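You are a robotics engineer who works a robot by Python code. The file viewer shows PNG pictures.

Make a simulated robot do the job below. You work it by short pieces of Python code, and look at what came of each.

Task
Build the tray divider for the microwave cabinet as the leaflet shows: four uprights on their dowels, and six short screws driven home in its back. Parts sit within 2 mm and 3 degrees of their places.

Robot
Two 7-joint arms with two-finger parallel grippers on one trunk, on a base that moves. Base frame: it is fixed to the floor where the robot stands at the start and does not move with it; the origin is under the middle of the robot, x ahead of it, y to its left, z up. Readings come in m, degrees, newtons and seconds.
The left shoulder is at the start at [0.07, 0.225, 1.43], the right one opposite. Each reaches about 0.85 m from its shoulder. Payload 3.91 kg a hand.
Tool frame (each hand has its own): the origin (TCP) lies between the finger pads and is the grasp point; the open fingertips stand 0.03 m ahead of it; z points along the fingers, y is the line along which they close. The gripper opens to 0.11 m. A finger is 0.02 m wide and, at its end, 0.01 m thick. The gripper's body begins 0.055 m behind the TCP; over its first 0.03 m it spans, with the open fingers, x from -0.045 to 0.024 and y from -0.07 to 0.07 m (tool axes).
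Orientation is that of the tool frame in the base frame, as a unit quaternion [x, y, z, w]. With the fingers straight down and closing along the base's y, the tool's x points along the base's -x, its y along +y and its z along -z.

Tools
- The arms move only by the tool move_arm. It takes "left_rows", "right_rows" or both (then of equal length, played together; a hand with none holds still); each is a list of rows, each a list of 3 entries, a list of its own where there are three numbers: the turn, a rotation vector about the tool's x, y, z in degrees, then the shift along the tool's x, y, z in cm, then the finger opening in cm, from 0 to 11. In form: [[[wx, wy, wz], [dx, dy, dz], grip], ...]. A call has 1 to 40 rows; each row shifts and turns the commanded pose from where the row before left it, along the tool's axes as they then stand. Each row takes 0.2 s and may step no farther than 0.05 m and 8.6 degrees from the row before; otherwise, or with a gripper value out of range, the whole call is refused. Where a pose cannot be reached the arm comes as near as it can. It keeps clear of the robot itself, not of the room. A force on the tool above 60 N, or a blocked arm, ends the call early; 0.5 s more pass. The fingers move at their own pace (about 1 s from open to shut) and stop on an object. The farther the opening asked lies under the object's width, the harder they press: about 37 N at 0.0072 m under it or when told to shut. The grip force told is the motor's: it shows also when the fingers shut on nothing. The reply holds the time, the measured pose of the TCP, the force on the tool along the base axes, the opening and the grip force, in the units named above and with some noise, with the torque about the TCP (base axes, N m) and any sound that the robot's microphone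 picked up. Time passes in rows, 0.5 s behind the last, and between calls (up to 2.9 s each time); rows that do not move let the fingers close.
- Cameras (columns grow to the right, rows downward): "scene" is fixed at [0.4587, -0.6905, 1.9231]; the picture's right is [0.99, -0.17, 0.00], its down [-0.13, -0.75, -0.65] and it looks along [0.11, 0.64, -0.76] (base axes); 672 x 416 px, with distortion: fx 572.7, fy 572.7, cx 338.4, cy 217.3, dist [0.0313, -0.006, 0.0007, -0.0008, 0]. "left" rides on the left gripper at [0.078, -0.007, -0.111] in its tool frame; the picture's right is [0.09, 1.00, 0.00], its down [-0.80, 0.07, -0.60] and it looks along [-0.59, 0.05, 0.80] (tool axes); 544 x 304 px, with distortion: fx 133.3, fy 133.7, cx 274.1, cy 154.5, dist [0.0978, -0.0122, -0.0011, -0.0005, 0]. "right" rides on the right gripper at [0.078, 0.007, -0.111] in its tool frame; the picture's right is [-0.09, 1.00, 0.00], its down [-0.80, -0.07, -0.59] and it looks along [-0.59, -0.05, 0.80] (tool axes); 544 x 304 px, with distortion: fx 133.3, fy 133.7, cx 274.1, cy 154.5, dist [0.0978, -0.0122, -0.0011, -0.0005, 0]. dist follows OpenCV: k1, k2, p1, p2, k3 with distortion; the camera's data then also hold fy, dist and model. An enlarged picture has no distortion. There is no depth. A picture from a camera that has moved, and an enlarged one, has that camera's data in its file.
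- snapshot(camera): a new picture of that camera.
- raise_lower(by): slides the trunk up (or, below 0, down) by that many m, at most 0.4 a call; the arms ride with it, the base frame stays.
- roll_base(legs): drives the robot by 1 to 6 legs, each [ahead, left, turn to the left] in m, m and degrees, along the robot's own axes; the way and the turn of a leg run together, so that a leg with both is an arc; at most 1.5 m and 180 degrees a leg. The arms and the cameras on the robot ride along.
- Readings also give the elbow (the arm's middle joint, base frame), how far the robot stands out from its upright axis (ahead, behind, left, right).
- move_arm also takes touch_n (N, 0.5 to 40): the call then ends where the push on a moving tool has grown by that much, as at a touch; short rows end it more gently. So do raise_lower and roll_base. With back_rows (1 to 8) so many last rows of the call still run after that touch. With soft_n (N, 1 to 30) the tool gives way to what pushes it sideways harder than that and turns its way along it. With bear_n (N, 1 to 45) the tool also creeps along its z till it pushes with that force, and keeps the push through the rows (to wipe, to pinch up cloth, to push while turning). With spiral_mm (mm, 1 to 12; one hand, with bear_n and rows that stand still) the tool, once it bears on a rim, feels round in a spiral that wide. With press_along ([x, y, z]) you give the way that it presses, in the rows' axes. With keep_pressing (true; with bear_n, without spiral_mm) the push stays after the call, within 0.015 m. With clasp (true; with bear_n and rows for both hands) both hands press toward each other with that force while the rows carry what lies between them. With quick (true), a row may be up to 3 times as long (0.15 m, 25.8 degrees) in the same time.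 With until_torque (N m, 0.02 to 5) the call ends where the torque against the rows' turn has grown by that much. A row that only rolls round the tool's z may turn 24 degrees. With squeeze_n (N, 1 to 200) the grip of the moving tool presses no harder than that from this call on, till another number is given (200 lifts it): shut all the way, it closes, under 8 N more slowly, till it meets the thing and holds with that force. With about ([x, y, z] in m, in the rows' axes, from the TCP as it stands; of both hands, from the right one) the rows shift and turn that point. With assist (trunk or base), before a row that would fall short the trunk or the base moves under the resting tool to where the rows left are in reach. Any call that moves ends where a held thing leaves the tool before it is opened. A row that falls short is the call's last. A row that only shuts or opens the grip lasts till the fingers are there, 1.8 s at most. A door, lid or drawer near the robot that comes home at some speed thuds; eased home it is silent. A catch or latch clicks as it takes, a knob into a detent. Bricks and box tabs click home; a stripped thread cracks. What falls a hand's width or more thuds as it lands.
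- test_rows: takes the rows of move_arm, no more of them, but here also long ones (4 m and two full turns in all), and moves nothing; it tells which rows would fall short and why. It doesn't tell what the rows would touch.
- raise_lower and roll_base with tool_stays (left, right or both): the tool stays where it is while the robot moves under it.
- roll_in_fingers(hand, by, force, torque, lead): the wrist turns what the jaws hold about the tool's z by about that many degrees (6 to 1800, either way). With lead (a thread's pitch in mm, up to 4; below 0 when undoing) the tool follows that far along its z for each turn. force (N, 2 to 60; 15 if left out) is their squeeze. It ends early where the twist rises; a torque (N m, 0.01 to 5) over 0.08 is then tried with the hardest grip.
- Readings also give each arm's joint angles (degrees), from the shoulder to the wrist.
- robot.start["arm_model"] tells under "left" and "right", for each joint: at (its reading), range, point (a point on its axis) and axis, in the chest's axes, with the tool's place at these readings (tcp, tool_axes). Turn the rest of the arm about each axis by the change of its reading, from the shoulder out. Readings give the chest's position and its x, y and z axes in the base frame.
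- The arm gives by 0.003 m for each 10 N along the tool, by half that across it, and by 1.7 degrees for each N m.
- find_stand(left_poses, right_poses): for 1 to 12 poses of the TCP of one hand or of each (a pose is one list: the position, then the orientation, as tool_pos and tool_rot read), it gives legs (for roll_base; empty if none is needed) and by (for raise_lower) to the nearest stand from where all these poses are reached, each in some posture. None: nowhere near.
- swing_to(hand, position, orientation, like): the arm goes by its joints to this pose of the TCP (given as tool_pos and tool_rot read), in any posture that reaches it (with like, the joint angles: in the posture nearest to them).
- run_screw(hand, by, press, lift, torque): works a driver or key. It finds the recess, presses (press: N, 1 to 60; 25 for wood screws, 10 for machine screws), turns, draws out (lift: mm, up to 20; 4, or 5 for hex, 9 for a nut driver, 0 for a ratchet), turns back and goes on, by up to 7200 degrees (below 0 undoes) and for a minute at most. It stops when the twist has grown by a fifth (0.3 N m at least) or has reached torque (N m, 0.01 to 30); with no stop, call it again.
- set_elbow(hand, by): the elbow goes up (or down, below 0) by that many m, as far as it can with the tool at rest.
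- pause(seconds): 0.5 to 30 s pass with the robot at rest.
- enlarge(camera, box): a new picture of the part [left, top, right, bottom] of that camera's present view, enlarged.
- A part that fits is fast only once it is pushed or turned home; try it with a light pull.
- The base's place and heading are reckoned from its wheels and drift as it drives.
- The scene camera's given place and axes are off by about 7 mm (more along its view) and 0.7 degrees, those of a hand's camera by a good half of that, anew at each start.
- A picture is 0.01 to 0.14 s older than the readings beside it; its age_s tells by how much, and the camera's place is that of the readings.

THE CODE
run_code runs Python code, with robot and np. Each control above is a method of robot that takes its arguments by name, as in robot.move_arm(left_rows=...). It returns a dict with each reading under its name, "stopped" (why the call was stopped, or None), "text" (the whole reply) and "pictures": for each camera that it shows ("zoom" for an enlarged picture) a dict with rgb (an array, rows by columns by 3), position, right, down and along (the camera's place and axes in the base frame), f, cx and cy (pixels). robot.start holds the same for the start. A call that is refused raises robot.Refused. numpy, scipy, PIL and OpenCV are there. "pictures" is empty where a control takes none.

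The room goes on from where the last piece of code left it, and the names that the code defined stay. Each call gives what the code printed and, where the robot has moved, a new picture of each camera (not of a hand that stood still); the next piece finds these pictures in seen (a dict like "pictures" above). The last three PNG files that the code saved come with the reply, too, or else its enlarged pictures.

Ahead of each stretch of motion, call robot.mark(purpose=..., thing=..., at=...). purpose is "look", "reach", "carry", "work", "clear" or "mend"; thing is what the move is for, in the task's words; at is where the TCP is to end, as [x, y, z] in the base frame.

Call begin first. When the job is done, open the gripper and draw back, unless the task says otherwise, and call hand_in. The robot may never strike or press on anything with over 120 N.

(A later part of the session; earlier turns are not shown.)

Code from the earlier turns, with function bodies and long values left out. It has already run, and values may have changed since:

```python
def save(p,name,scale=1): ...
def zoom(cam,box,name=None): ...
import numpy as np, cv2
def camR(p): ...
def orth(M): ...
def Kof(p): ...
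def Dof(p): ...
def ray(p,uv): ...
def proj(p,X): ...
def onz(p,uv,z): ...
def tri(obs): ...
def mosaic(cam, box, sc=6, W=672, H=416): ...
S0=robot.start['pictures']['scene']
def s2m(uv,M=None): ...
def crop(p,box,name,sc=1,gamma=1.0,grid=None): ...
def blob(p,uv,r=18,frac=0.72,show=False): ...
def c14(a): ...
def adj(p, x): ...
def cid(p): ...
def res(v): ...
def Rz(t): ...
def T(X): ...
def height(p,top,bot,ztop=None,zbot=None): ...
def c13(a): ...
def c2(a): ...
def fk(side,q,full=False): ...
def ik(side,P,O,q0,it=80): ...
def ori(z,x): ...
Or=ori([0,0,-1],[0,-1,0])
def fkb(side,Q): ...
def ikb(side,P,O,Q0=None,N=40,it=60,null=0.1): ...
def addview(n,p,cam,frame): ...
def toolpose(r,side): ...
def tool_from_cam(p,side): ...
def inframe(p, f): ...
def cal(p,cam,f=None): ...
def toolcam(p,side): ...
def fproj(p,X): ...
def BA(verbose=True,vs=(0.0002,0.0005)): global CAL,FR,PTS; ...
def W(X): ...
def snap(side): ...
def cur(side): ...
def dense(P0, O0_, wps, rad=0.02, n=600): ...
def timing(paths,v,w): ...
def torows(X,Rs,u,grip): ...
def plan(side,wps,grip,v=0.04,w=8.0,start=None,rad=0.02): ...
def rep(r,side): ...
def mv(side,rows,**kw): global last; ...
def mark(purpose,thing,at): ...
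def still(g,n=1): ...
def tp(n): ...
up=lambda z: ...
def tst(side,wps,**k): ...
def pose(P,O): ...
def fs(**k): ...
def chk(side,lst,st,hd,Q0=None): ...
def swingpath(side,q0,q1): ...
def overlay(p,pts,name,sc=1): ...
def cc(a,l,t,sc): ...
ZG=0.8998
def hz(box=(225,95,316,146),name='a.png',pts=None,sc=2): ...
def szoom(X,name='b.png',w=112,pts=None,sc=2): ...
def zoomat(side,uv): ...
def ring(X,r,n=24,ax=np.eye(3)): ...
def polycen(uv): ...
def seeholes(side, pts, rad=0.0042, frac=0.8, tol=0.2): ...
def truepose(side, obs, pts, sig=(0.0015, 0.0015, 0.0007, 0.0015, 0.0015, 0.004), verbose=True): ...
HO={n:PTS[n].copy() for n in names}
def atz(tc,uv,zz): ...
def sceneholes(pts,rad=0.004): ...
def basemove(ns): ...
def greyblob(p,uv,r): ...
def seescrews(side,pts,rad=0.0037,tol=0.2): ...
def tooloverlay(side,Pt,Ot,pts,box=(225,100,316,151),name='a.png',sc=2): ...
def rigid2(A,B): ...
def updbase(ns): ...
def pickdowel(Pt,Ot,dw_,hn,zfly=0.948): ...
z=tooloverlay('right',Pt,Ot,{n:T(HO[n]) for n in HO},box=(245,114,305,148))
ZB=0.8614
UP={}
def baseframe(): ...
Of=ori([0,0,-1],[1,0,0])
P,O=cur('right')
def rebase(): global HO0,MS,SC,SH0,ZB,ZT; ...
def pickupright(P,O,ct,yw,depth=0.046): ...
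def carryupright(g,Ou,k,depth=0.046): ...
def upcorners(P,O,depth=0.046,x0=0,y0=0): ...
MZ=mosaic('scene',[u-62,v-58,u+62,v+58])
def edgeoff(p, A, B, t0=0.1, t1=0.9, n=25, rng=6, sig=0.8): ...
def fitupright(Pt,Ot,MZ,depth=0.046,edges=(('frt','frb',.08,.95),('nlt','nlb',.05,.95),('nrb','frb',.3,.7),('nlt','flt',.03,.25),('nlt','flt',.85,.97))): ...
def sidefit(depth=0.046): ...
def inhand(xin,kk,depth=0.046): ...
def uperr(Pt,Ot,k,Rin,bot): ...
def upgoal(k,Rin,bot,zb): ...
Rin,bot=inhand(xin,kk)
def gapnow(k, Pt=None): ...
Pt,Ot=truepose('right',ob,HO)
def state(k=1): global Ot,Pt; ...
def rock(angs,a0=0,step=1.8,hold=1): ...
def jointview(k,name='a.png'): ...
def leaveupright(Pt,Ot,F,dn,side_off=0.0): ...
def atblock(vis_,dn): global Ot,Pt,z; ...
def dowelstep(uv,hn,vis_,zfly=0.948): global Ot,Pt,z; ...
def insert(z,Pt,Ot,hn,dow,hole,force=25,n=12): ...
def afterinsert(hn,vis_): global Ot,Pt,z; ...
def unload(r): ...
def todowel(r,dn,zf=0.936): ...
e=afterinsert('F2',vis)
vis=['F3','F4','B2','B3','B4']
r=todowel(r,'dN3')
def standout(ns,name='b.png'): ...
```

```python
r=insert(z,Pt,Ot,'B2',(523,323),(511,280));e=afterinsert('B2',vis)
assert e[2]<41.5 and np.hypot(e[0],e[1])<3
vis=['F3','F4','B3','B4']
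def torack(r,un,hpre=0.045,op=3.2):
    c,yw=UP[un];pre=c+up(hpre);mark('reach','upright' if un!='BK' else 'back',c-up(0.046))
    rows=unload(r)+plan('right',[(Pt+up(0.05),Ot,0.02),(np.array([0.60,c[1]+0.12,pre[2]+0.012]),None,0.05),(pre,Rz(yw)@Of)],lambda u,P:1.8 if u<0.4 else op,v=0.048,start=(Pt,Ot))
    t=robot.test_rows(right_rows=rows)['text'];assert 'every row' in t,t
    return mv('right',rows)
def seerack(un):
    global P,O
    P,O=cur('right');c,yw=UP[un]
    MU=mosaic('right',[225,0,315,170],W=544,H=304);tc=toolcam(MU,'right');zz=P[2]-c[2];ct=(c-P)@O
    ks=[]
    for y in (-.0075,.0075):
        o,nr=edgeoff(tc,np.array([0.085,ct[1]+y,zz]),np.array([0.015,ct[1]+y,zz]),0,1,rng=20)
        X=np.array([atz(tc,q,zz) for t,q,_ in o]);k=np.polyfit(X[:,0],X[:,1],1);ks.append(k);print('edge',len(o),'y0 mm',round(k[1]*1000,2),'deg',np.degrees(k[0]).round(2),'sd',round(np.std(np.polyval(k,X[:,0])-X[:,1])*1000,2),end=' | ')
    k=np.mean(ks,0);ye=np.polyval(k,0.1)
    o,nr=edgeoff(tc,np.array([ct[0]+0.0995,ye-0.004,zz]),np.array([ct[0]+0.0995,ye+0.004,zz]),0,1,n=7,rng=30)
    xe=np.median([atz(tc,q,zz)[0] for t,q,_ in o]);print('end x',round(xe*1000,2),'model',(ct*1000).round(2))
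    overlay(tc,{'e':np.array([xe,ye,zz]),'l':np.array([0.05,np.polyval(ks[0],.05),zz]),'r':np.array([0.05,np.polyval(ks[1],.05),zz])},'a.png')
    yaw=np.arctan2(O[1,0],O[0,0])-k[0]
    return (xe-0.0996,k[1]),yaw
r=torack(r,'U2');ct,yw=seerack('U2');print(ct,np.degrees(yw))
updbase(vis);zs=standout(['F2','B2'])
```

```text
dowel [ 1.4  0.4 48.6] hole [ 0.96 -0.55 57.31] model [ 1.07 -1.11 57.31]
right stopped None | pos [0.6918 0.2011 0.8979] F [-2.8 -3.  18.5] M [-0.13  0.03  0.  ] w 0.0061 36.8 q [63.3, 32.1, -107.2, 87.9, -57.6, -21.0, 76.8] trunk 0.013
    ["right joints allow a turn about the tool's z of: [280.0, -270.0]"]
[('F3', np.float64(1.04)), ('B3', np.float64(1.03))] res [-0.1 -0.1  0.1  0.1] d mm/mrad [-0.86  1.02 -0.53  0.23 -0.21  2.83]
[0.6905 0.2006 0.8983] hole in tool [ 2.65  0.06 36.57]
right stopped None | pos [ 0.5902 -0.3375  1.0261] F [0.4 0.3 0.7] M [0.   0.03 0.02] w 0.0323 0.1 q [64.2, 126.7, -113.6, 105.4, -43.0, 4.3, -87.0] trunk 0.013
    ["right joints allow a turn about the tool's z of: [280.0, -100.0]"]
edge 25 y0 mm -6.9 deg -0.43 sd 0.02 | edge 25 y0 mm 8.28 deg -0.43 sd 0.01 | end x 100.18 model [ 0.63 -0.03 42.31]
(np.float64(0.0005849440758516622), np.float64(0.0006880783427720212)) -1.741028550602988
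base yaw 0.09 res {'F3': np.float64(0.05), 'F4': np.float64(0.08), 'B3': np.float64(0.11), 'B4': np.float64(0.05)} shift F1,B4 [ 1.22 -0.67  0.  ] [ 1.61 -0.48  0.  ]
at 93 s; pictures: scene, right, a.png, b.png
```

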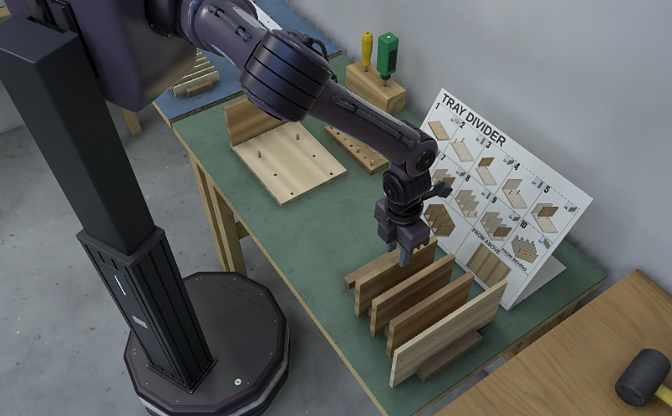

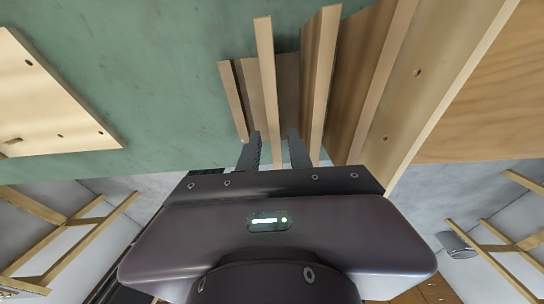

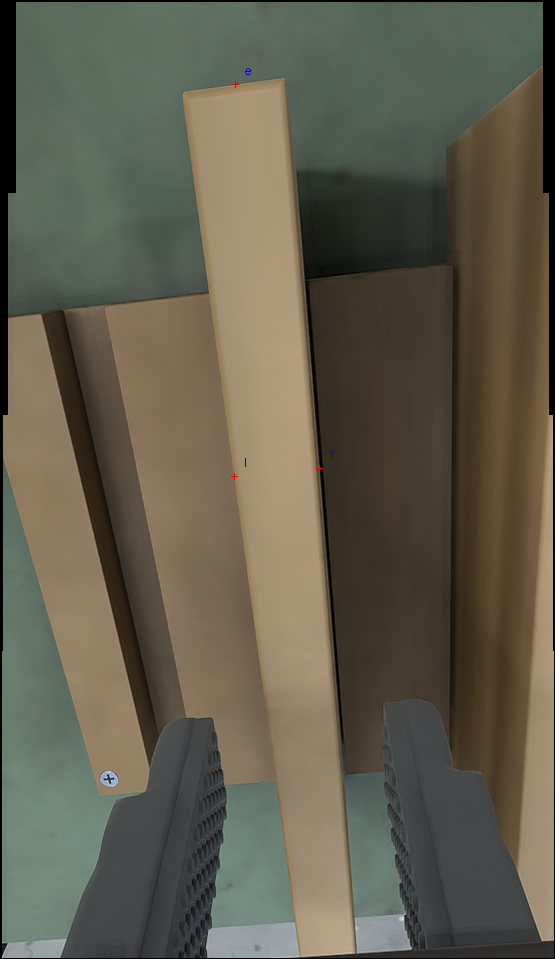

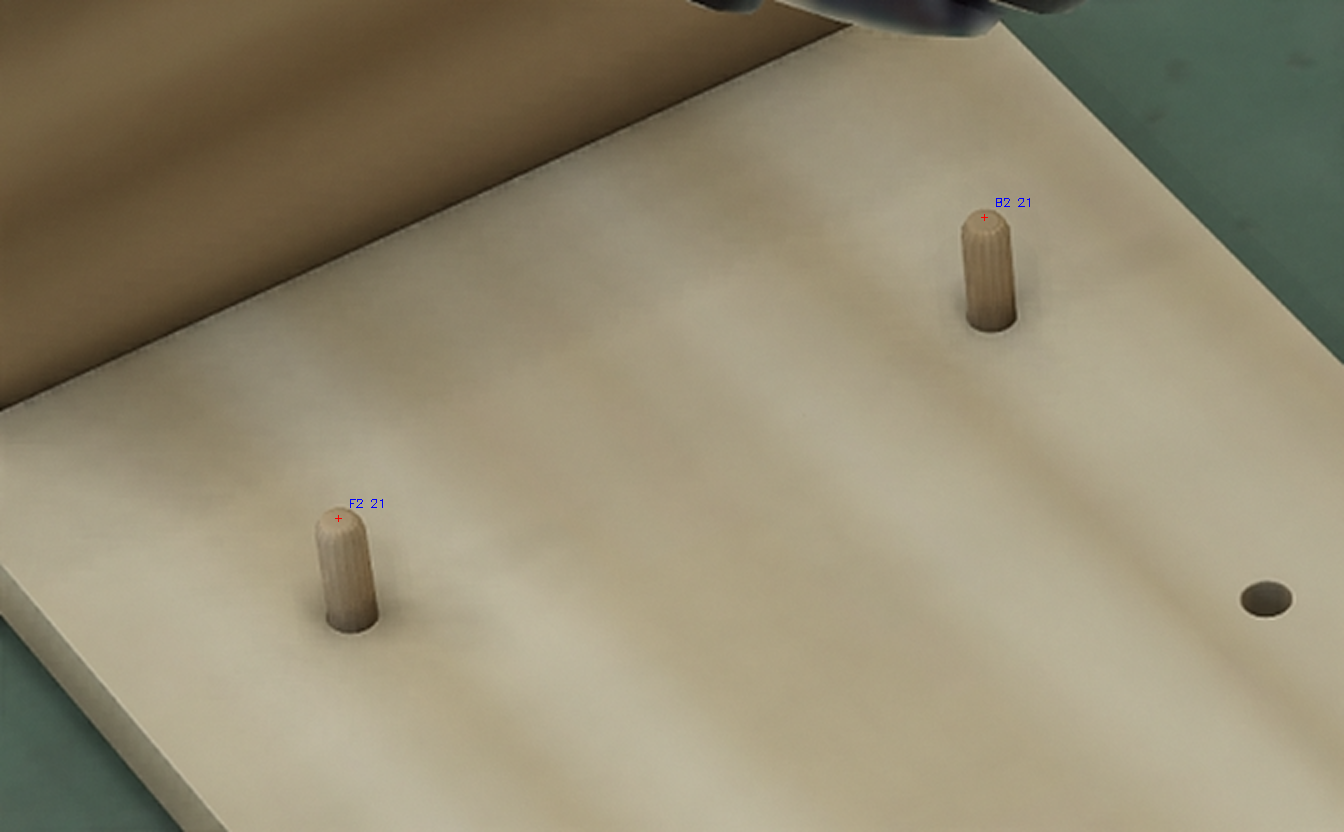

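```python
DEP=0.048
def measureup(k,vis_,edges=None):
    global Pt,Ot,Rin,bot,MZ
    ob=seeholes('right',{n:HO[n] for n in vis_},0.004);Pt,Ot=truepose('right',ob,HO)
    u,v=proj(cal(S0,'scene'),W(Pt-up(0.03)));MZ=mosaic('scene',[u-62,v-58,u+62,v+58])
    xin=fitupright(Pt,Ot,MZ,DEP,**({} if edges is None else dict(edges=edges)));kk=sidefit(DEP)
    Rin,bot=inhand(xin,kk,DEP);uperr(Pt,Ot,k,Rin,bot)
    uc=upcorners(Pt+Ot@np.array([xin[0],kk[1],xin[1]]),Ot@Rin,DEP)
    overlay(cal(MZ,'scene'),{**{n:W(x) for n,x in uc.items() if 'lb' not in n or n[0]=='n'},'F':HO[f'F{k}']+up(.021),'B':HO[f'B{k}']+up(.021)},'a.png',2)
g,Ou=pickupright(P,O,ct,yw,DEP)
hov,Ob=carryupright(g,Ou,2,DEP)
measureup(2,vis)
```

```text
right stopped None | pos [ 0.59   -0.3396  0.9341] F [ 0.8  1.  -0.1] M [0.03 0.01 0.02] w 0.0147 36.8 q [70.9, 111.3, -134.8, 93.4, -27.5, 3.8, -83.2] trunk 0.013
    ["right joints allow a turn about the tool's z of: [290.0, -100.0]"]
right stopped None | pos [0.6269 0.1972 0.9714] F [ 0.4  0.1 -3.6] M [ 0.    0.05 -0.03] w 0.0147 36.2 q [71.5, 35.4, -109.2, 110.4, -66.2, -24.3, 7.0] trunk 0.013
    ["right joints allow a turn about the tool's z of: [170.0, -190.0]"]
[('F3', np.float64(1.02)), ('F4', np.float64(1.01)), ('B3', np.float64(1.02)), ('B4', np.float64(1.02))] res [ 0.3 -0.2  0.  -0.2 -0.2 -0.2 -0.   0.3] d mm/mrad [ 1.04  0.65 -1.11  0.54 -0.08  2.29]
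frt frb 25 [-1.5  -2.25] | nlt nlb 25 [-3.  -3.5] | nrb frb 25 [-1. -1.] | nlt flt 25 [0.5  0.25] | nlt flt 25 [ 0.25 -0.75] | 
in hand: x,z mm [ 1.18 -0.3 ] pitch deg 0.18 shrink [0.25 0.34] bottom x 1.44 rms 0.27
edge 25 y0 mm -7.37 deg 0.01 | edge 25 y0 mm 7.56 deg 0.0 | 
F hole minus dowel top [-2.39 -0.14  7.22] B hole minus dowel top [-2.35  0.06  7.28] tilt [0.03 0.14]
at 99 s; pictures: scene, right, a.png
```

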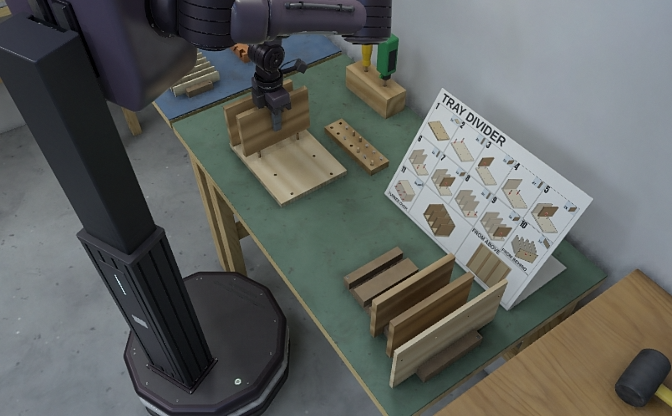

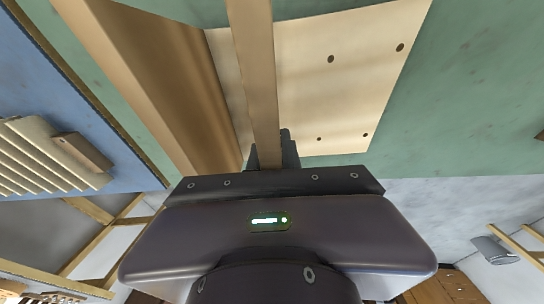

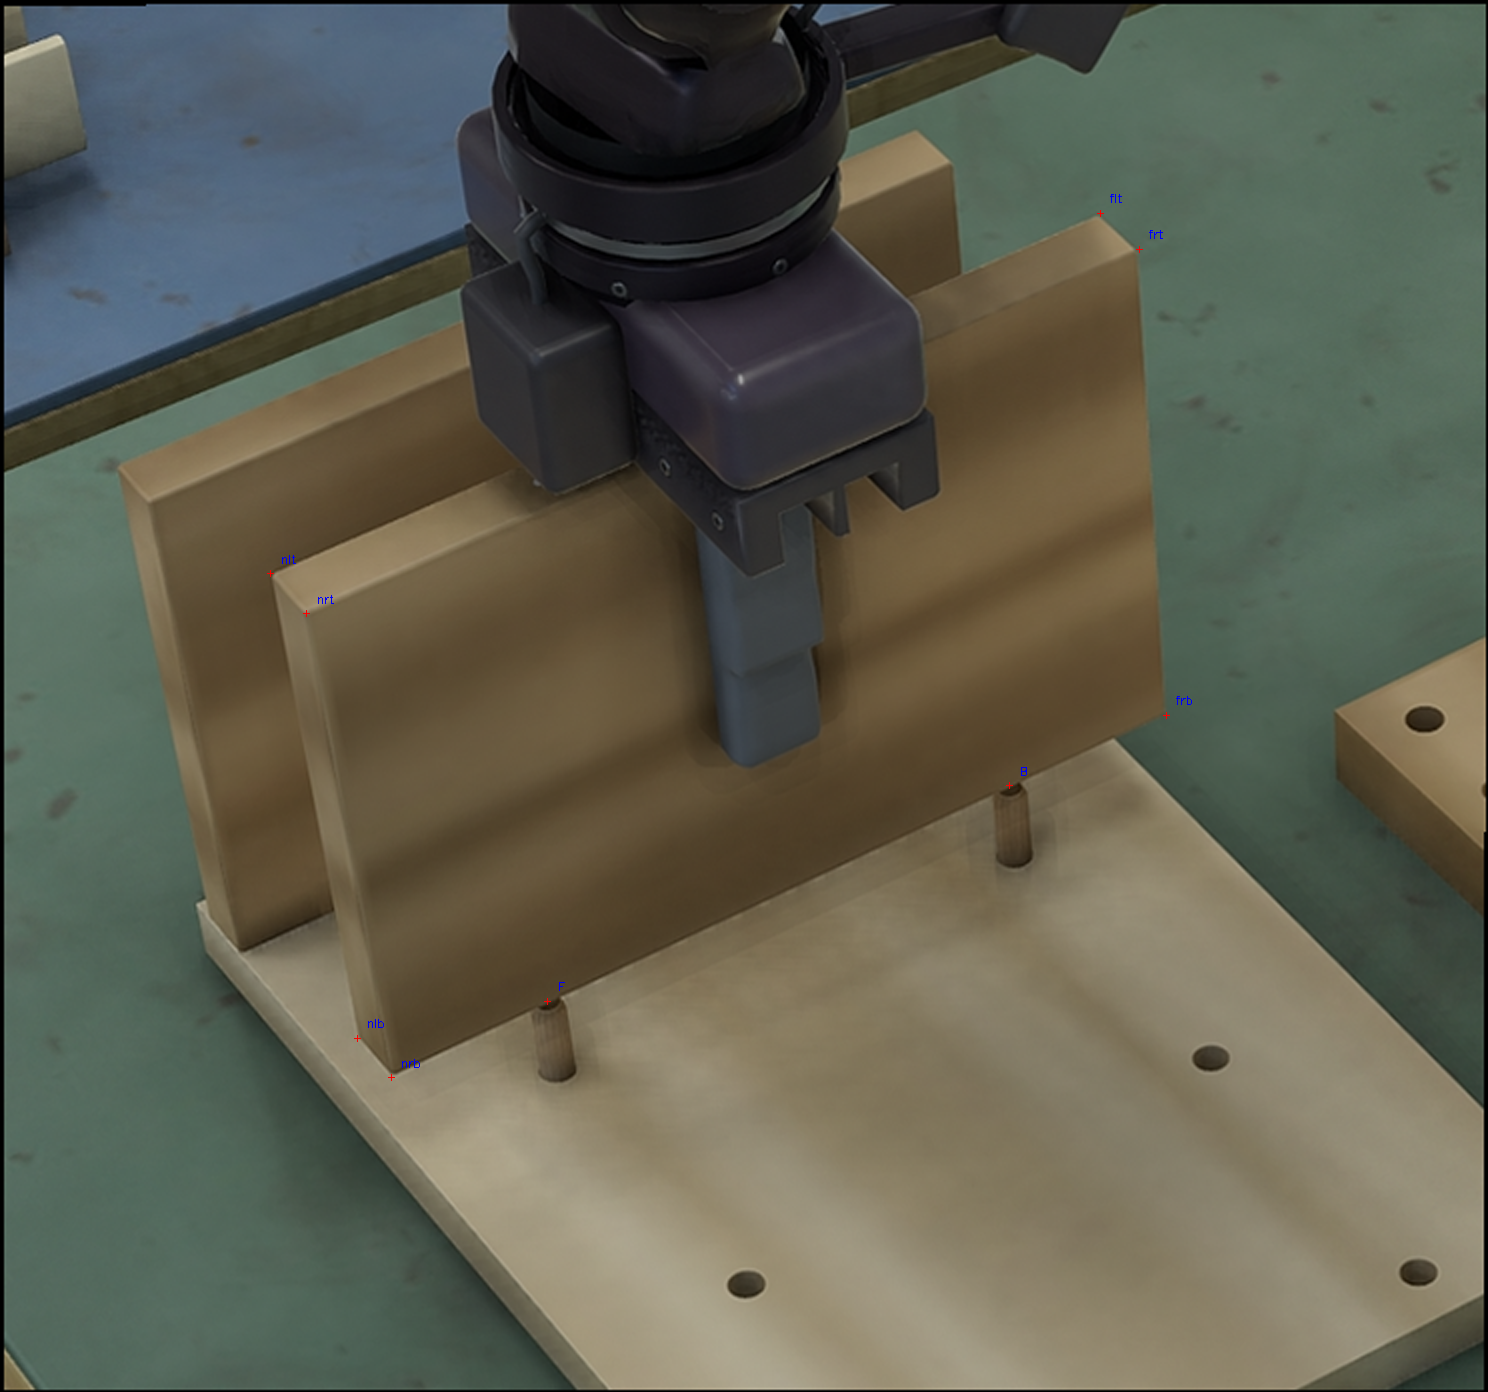

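```python
def lineup(k):
    Pg,Og=upgoal(k,Rin,bot,ZB+0.021+0.0025)
    r=mv('right',plan('right',[(Pg,Og)],0,v=0.004,start=(Pt,Ot)));state(k)
lineup(2)
```

```text
right stopped None | pos [0.631  0.1977 0.9672] F [-0.7 -0.  -2.3] M [ 0.    0.   -0.02] w 0.0147 37.1 q [71.3, 34.9, -109.2, 108.9, -66.1, -23.7, 6.1] trunk 0.013
    ["right joints allow a turn about the tool's z of: [170.0, -190.0]"]
F hole minus dowel top [0.75 0.53 3.16] B hole minus dowel top [0.79 0.73 2.49] tilt [-0.33 -0.39]
at 101 s; pictures: scene, right, 595_zoom.png, 596_zoom.png, 597_zoom.png
```

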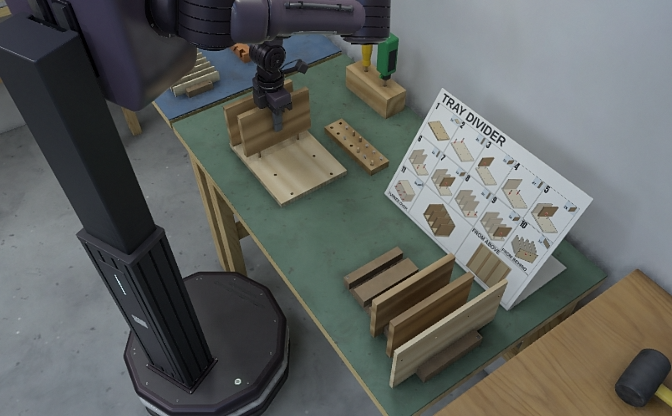

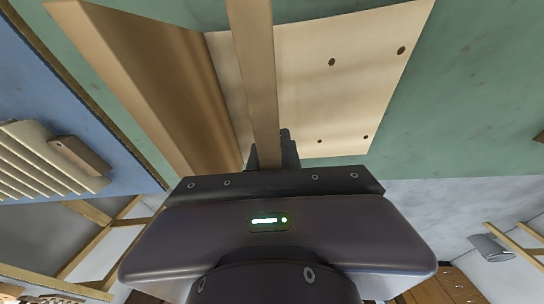

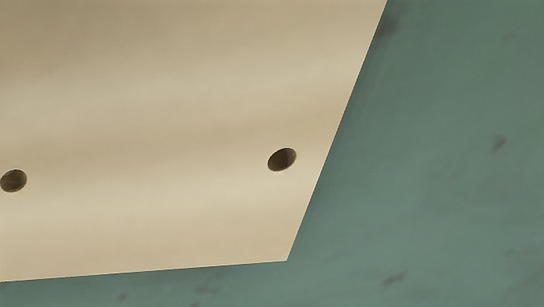

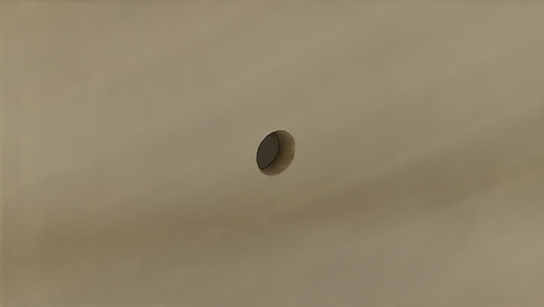

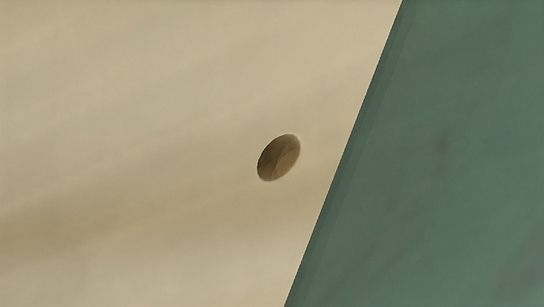

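```python
def startup(k,f=0.85):
    B=Pt+Ot@bot;u=(T(HO[f'F{k}'])+T(HO[f'B{k}']))/2;e=(np.r_[(u-B)[:2],0]@Ot)*100*f;gap=(B[2]-ZB-0.021)*100
    mark('work','upright',np.r_[u[:2],ZB+0.079])
    rows=[[[0,0,0],[float(e[0]),float(e[1]),gap*0.3],0],[[0,0,0],[0,0,gap*0.5],0]]+[[[0,0,0],[0,0,0.15],0]]*2+[[[0,0,0],[0,0,0.25],0]]*6
    r=mv('right',rows,touch_n=24);state(k);return r
r=startup(2);zs=gapnow(2)
```

```text
right stopped stopped in row 10 (right hand): the force on the tool changed by as much as was asked; the commanded pose now lies on the row's line, as far along as the tool got | pos [0.6299 0.1979 0.9562] F [ 1.  -2.1 -4.1] M [0.2  0.02 0.01] w 0.0147 36.8 q [69.9, 34.8, -109.6, 107.6, -64.5, -24.6, 4.6] trunk 0.015
    ["right joints allow a turn about the tool's z of: [170.0, -190.0]", "stopped in row 10 (right hand): the force on the tool changed by as much as was asked; the commanded pose now lies on the row's line, as far along as the tool got"]
F hole minus dowel top [ 0.09  0.11 -7.62] B hole minus dowel top [ 0.12  0.16 -8.25] tilt [-0.3  -0.11]
at 103 s; pictures: scene, right, b.png
```

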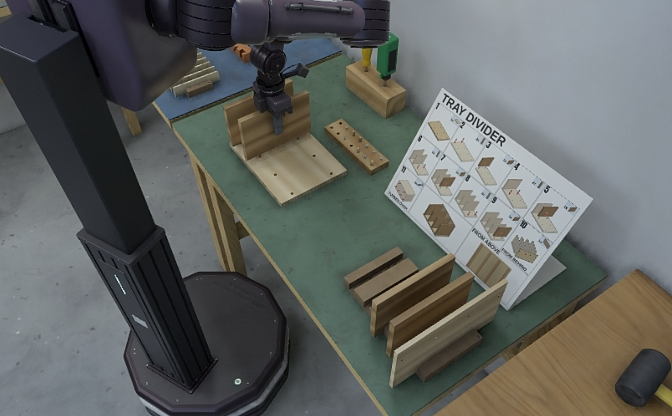

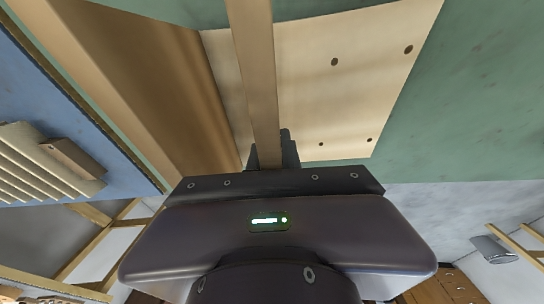

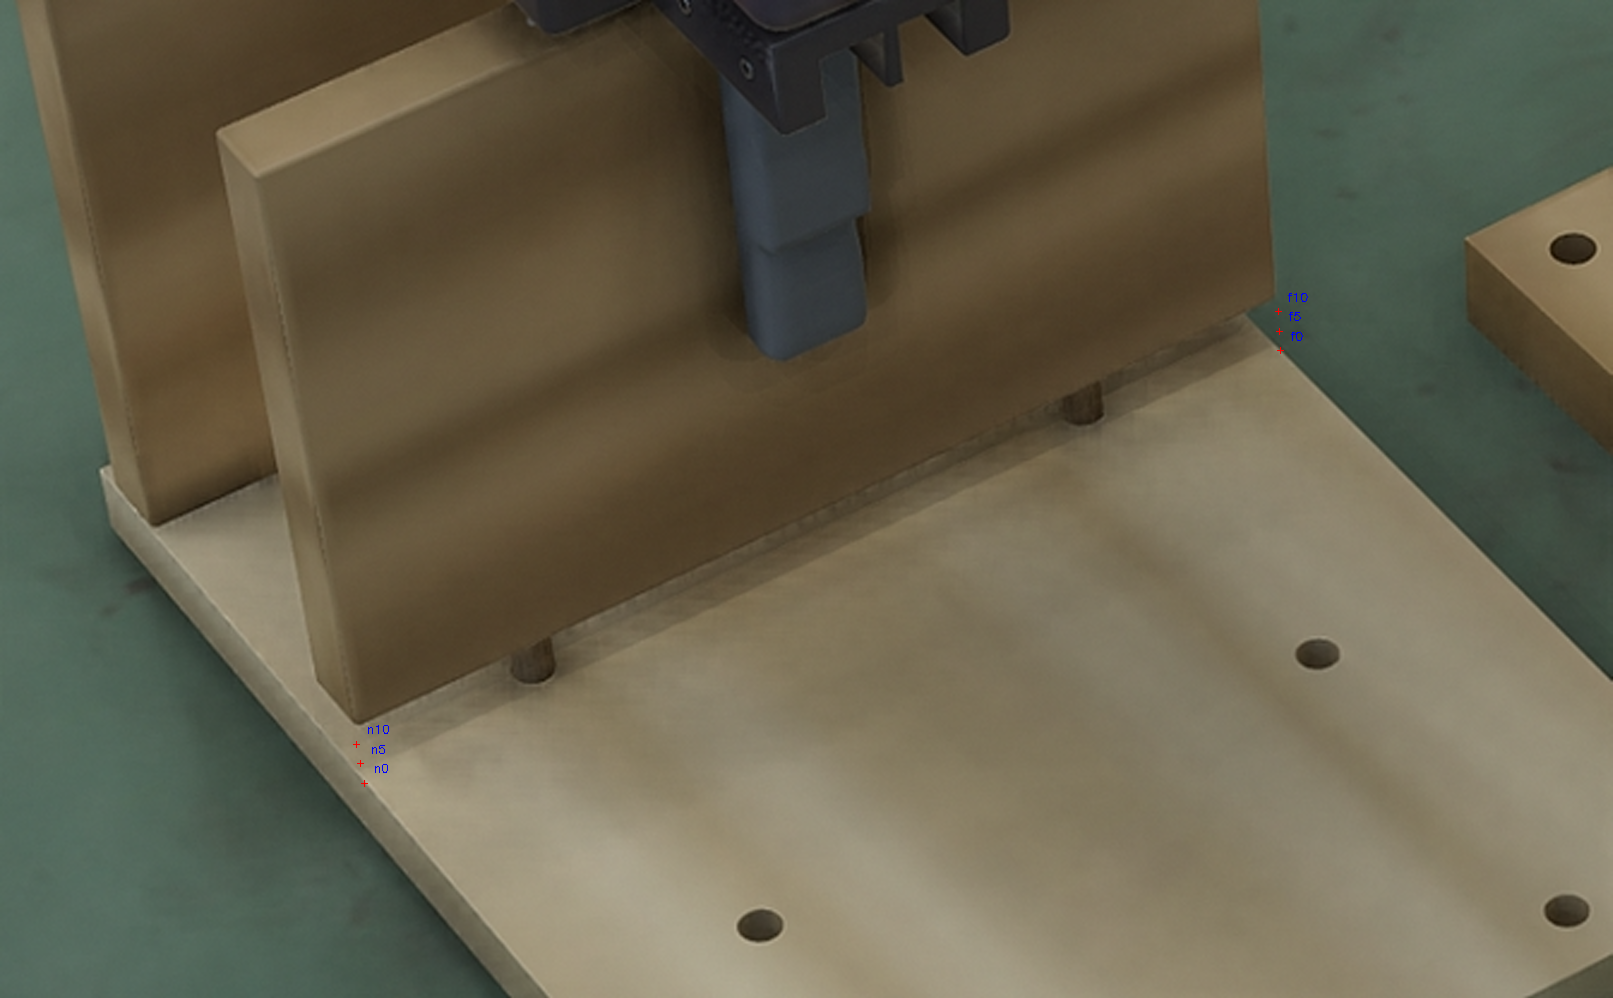

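```python
def presshome(k,side=0.25):
    rows=still(0,2)+[[[0,0,0],[0,side/2,0],0]]*2+still(0,1)+rock([4,-4,4,-4,4,-4,4,-4,0],0,step=2.7)
    print(len(rows));r=mv('right',rows,about=[0,0,0.079],bear_n=45);state(k);print(Pt.round(4));return r
r=presshome(2);zs=gapnow(2)
```

```text
39
right stopped None | pos [0.6295 0.1974 0.9418] F [-0.9 -3.9 43. ] M [-0.18  0.25 -0.09] w 0.0147 36.3 q [67.3, 34.6, -108.9, 104.5, -62.8, -25.4, 1.3] trunk 0.015
    ["right joints allow a turn about the tool's z of: [190.0, -190.0]"]
F hole minus dowel top [  0.56   0.03 -22.35] B hole minus dowel top [  0.6    0.25 -22.66] tilt [-0.15  0.01]
[0.63   0.1984 0.9416]
at 111 s; pictures: scene, right, b.png
```

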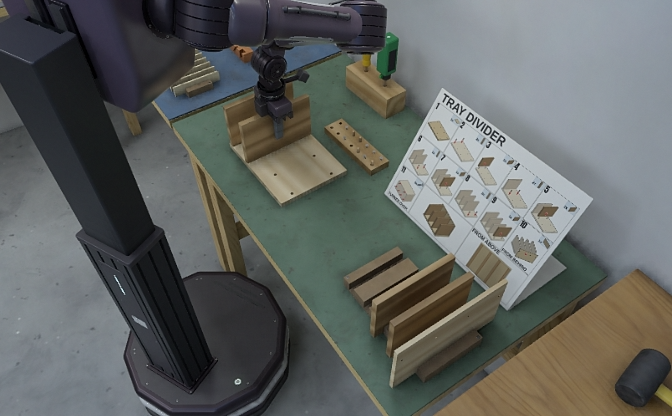

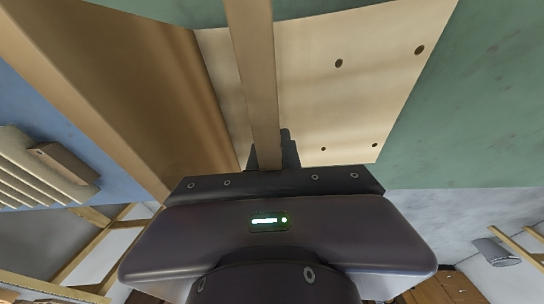

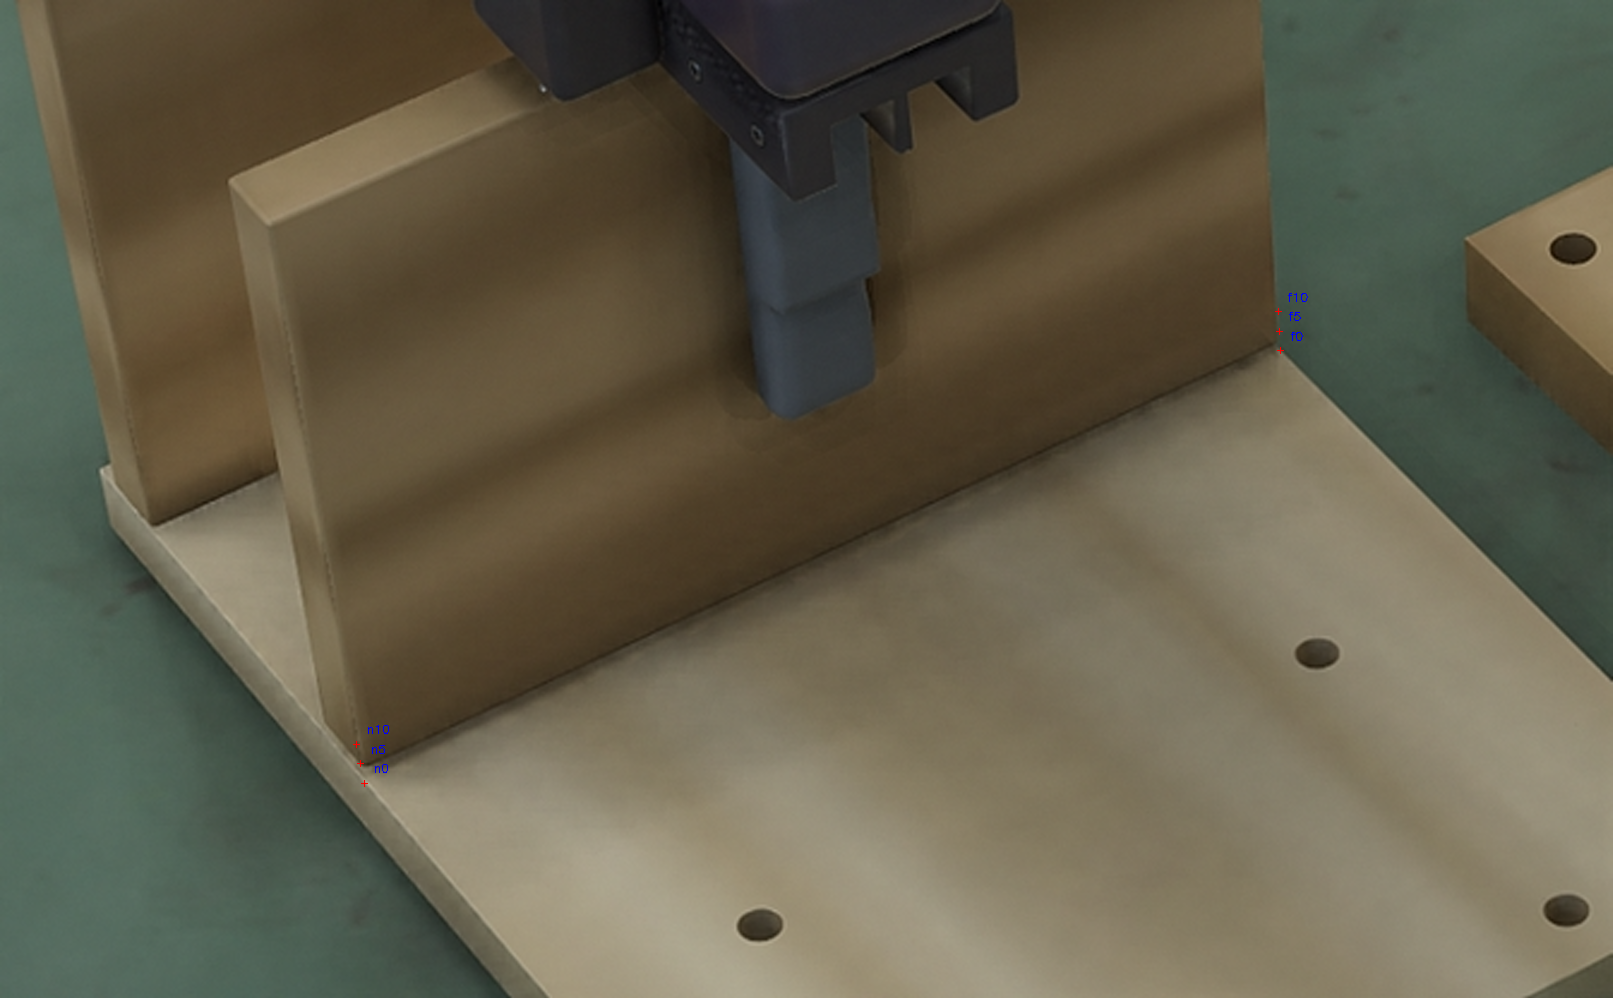

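```python
r=mv('right',rock([4.8,-4.2,4.8,-4,4.2,0],0,step=3.0)+still(0,1),about=[0,0,0.079],bear_n=45);state(2);print(Pt.round(4))
zs=gapnow(2);jointview(2)
```

```text
right stopped None | pos [0.6295 0.1971 0.9397] F [-0.5 -4.8 43. ] M [-0.09  0.02 -0.06] w 0.0147 36.6 q [66.3, 34.5, -108.1, 104.2, -63.2, -26.4, 1.1] trunk 0.015
    ["right joints allow a turn about the tool's z of: [190.0, -190.0]"]
F hole minus dowel top [  0.86   0.15 -24.37] B hole minus dowel top [  0.9    0.28 -23.74] tilt [0.3  0.07]
[0.6297 0.1984 0.94  ]
at 116 s; pictures: scene, b.png, a.png
```

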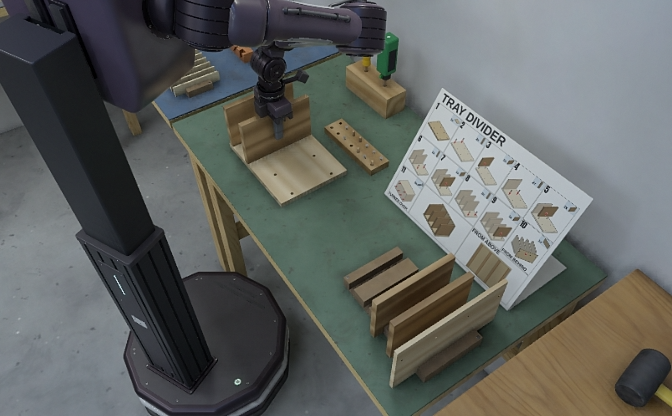

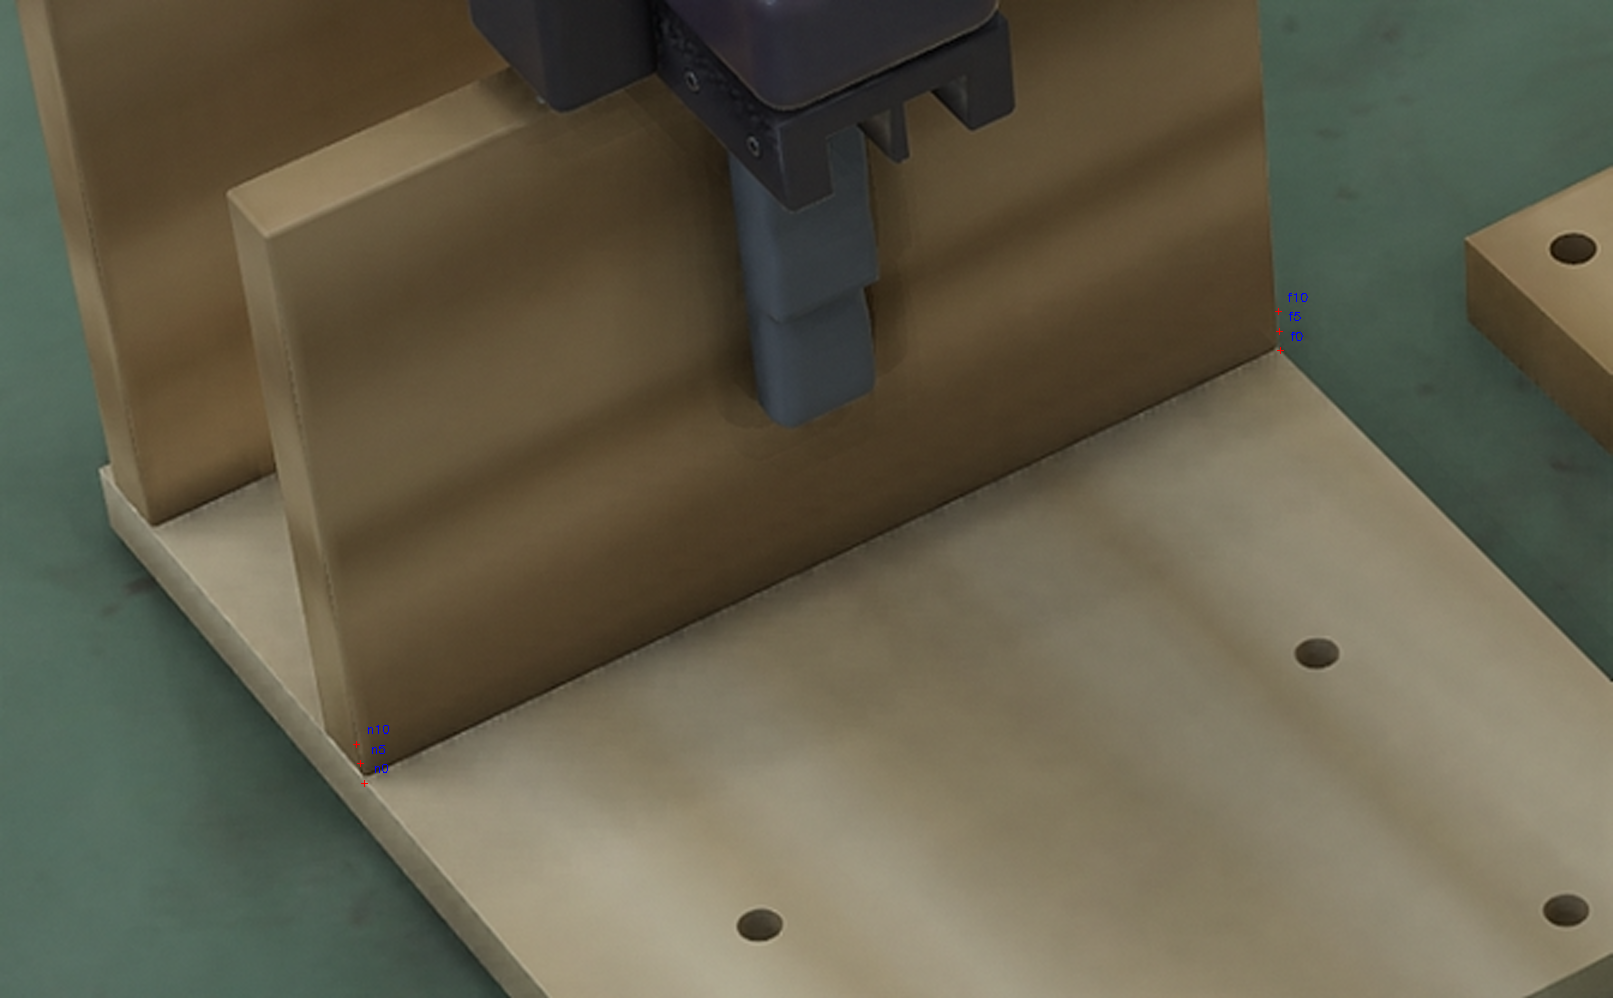

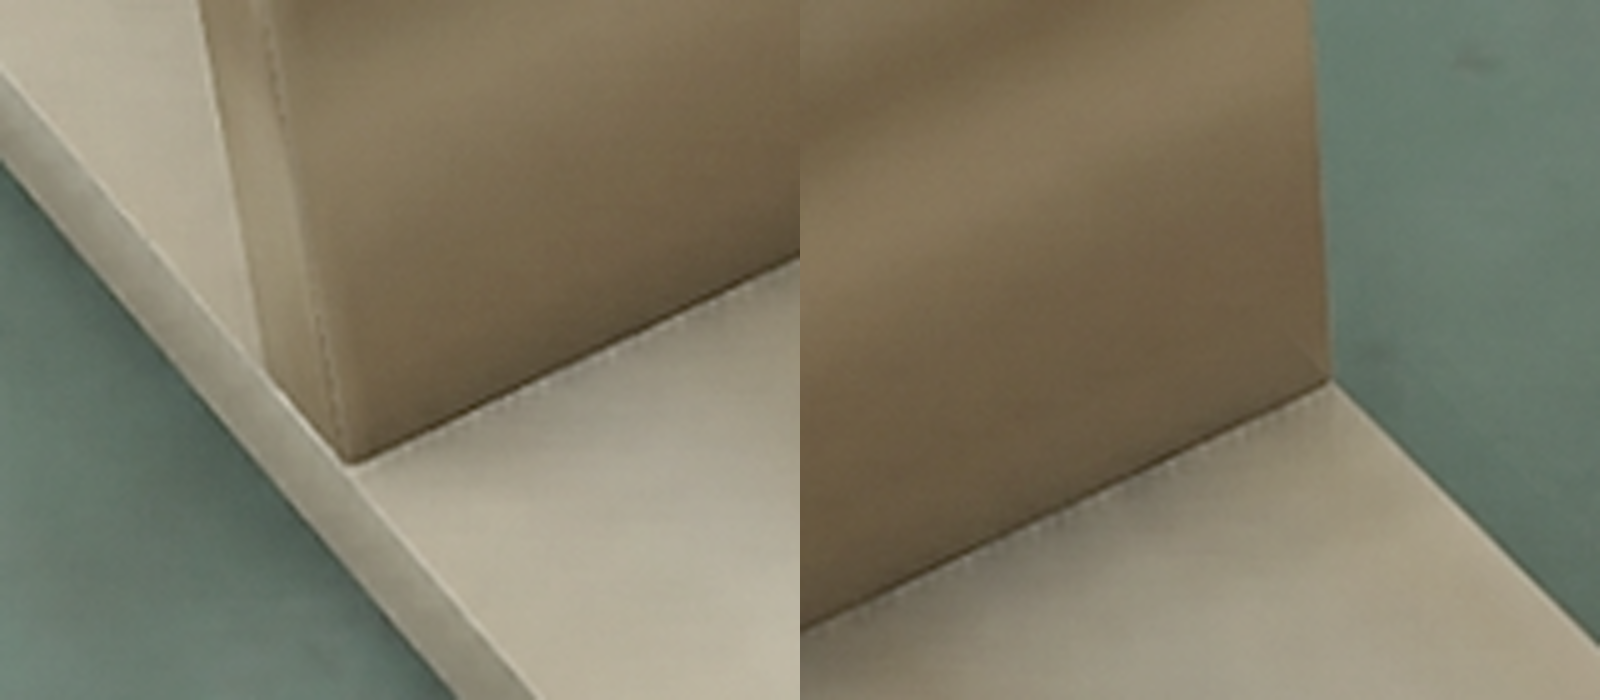

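```python
rows,g=leaveupright(Pt,Ot,43,'dN4',-0.0025)
mark('reach','dowel',g)
r=mv('right',rows);atblock(vis,'dN4')
```

```text
18 every row is in reach
right stopped None | pos [0.7895 0.0553 0.9163] F [-1.  -0.2  0.5] M [ 0.02 -0.01  0.  ] w 0.018 0.1 q [67.3, 53.6, -107.4, 87.0, -53.9, -11.3, 55.7] trunk 0.015
    ["right joints allow a turn about the tool's z of: [130.0, -240.0]"]
base yaw 0.24 res {'F3': np.float64(0.08), 'F4': np.float64(0.08), 'B3': np.float64(0.02), 'B4': np.float64(0.04)} shift F1,B4 [2.79 0.59 0.  ] [3.83 1.09 0.  ]
[('F3', np.float64(1.03)), ('F4', np.float64(1.03)), ('B3', np.float64(1.02)), ('B4', np.float64(1.04))] res [-0.3 -0.3 -0.  -0.1  0.1 -0.   0.2  0.3] d mm/mrad [-0.46  0.95 -1.55 -0.46 -1.9   1.77]
[0.7881 0.0554 0.9161] [-0.31  0.41  0.05]
at 121 s; pictures: scene, right, a.png
```

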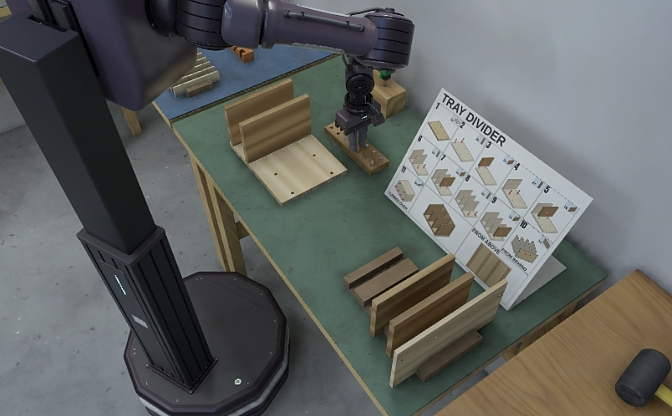

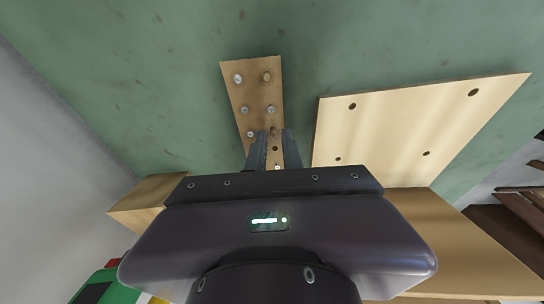

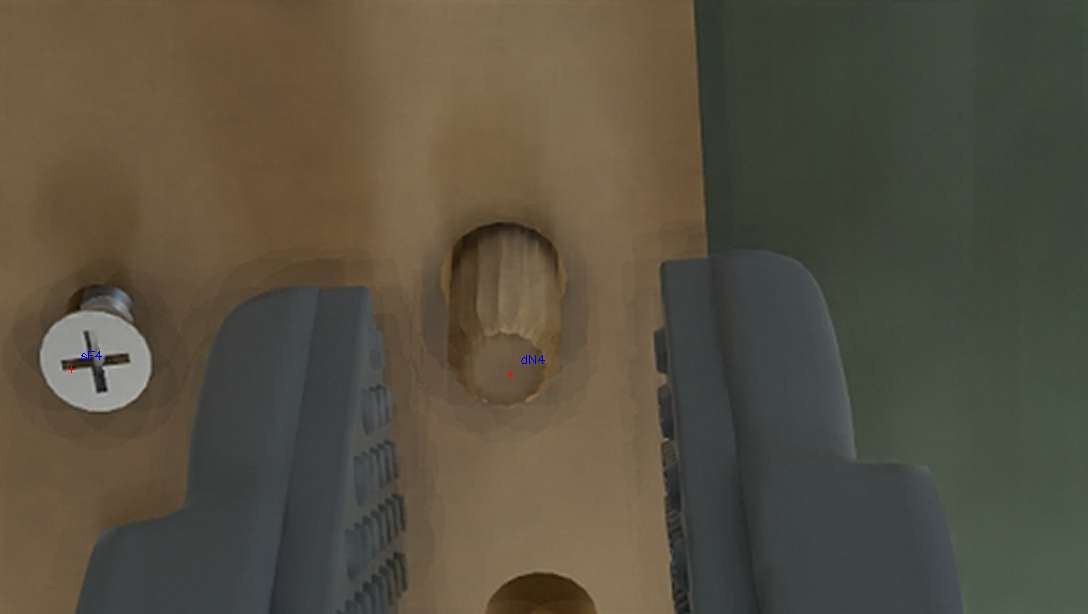

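```python
dowelstep((505,368),'F3',vis)
```

```text
dowel [ 0.28 -1.28 35.3 ] [0.7891 0.0549 0.8808]
right stopped None | pos [0.7894 0.0548 0.9007] F [-0.1 -1.5  5.5] M [-0.01  0.04  0.01] w 0.0062 37.1 q [65.5, 52.5, -107.6, 84.6, -51.5, -11.4, 54.6] trunk 0.015
    ["right joints allow a turn about the tool's z of: [130.0, -240.0]"]
right stopped None | pos [0.5726 0.1203 0.9189] F [ 0.6  0.1 -1.3] M [0.02 0.04 0.  ] w 0.0062 37.1 q [57.8, 47.3, -111.0, 115.7, -55.5, -38.1, 84.5] trunk 0.015
    ["right joints allow a turn about the tool's z of: [100.0, -270.0]"]
[('F4', np.float64(1.02)), ('B3', np.float64(1.01)), ('B4', np.float64(1.01))] res [ 0.   0.   0.2  0.2 -0.1 -0.1] d mm/mrad [-1.09  0.15  0.52 -0.18 -0.21  1.49]
[0.5713 0.1192 0.919 ] [0.572  0.1197 0.9187] hole in tool [ 0.39  0.7  56.94]
at 125 s; pictures: scene, right, a.png
```

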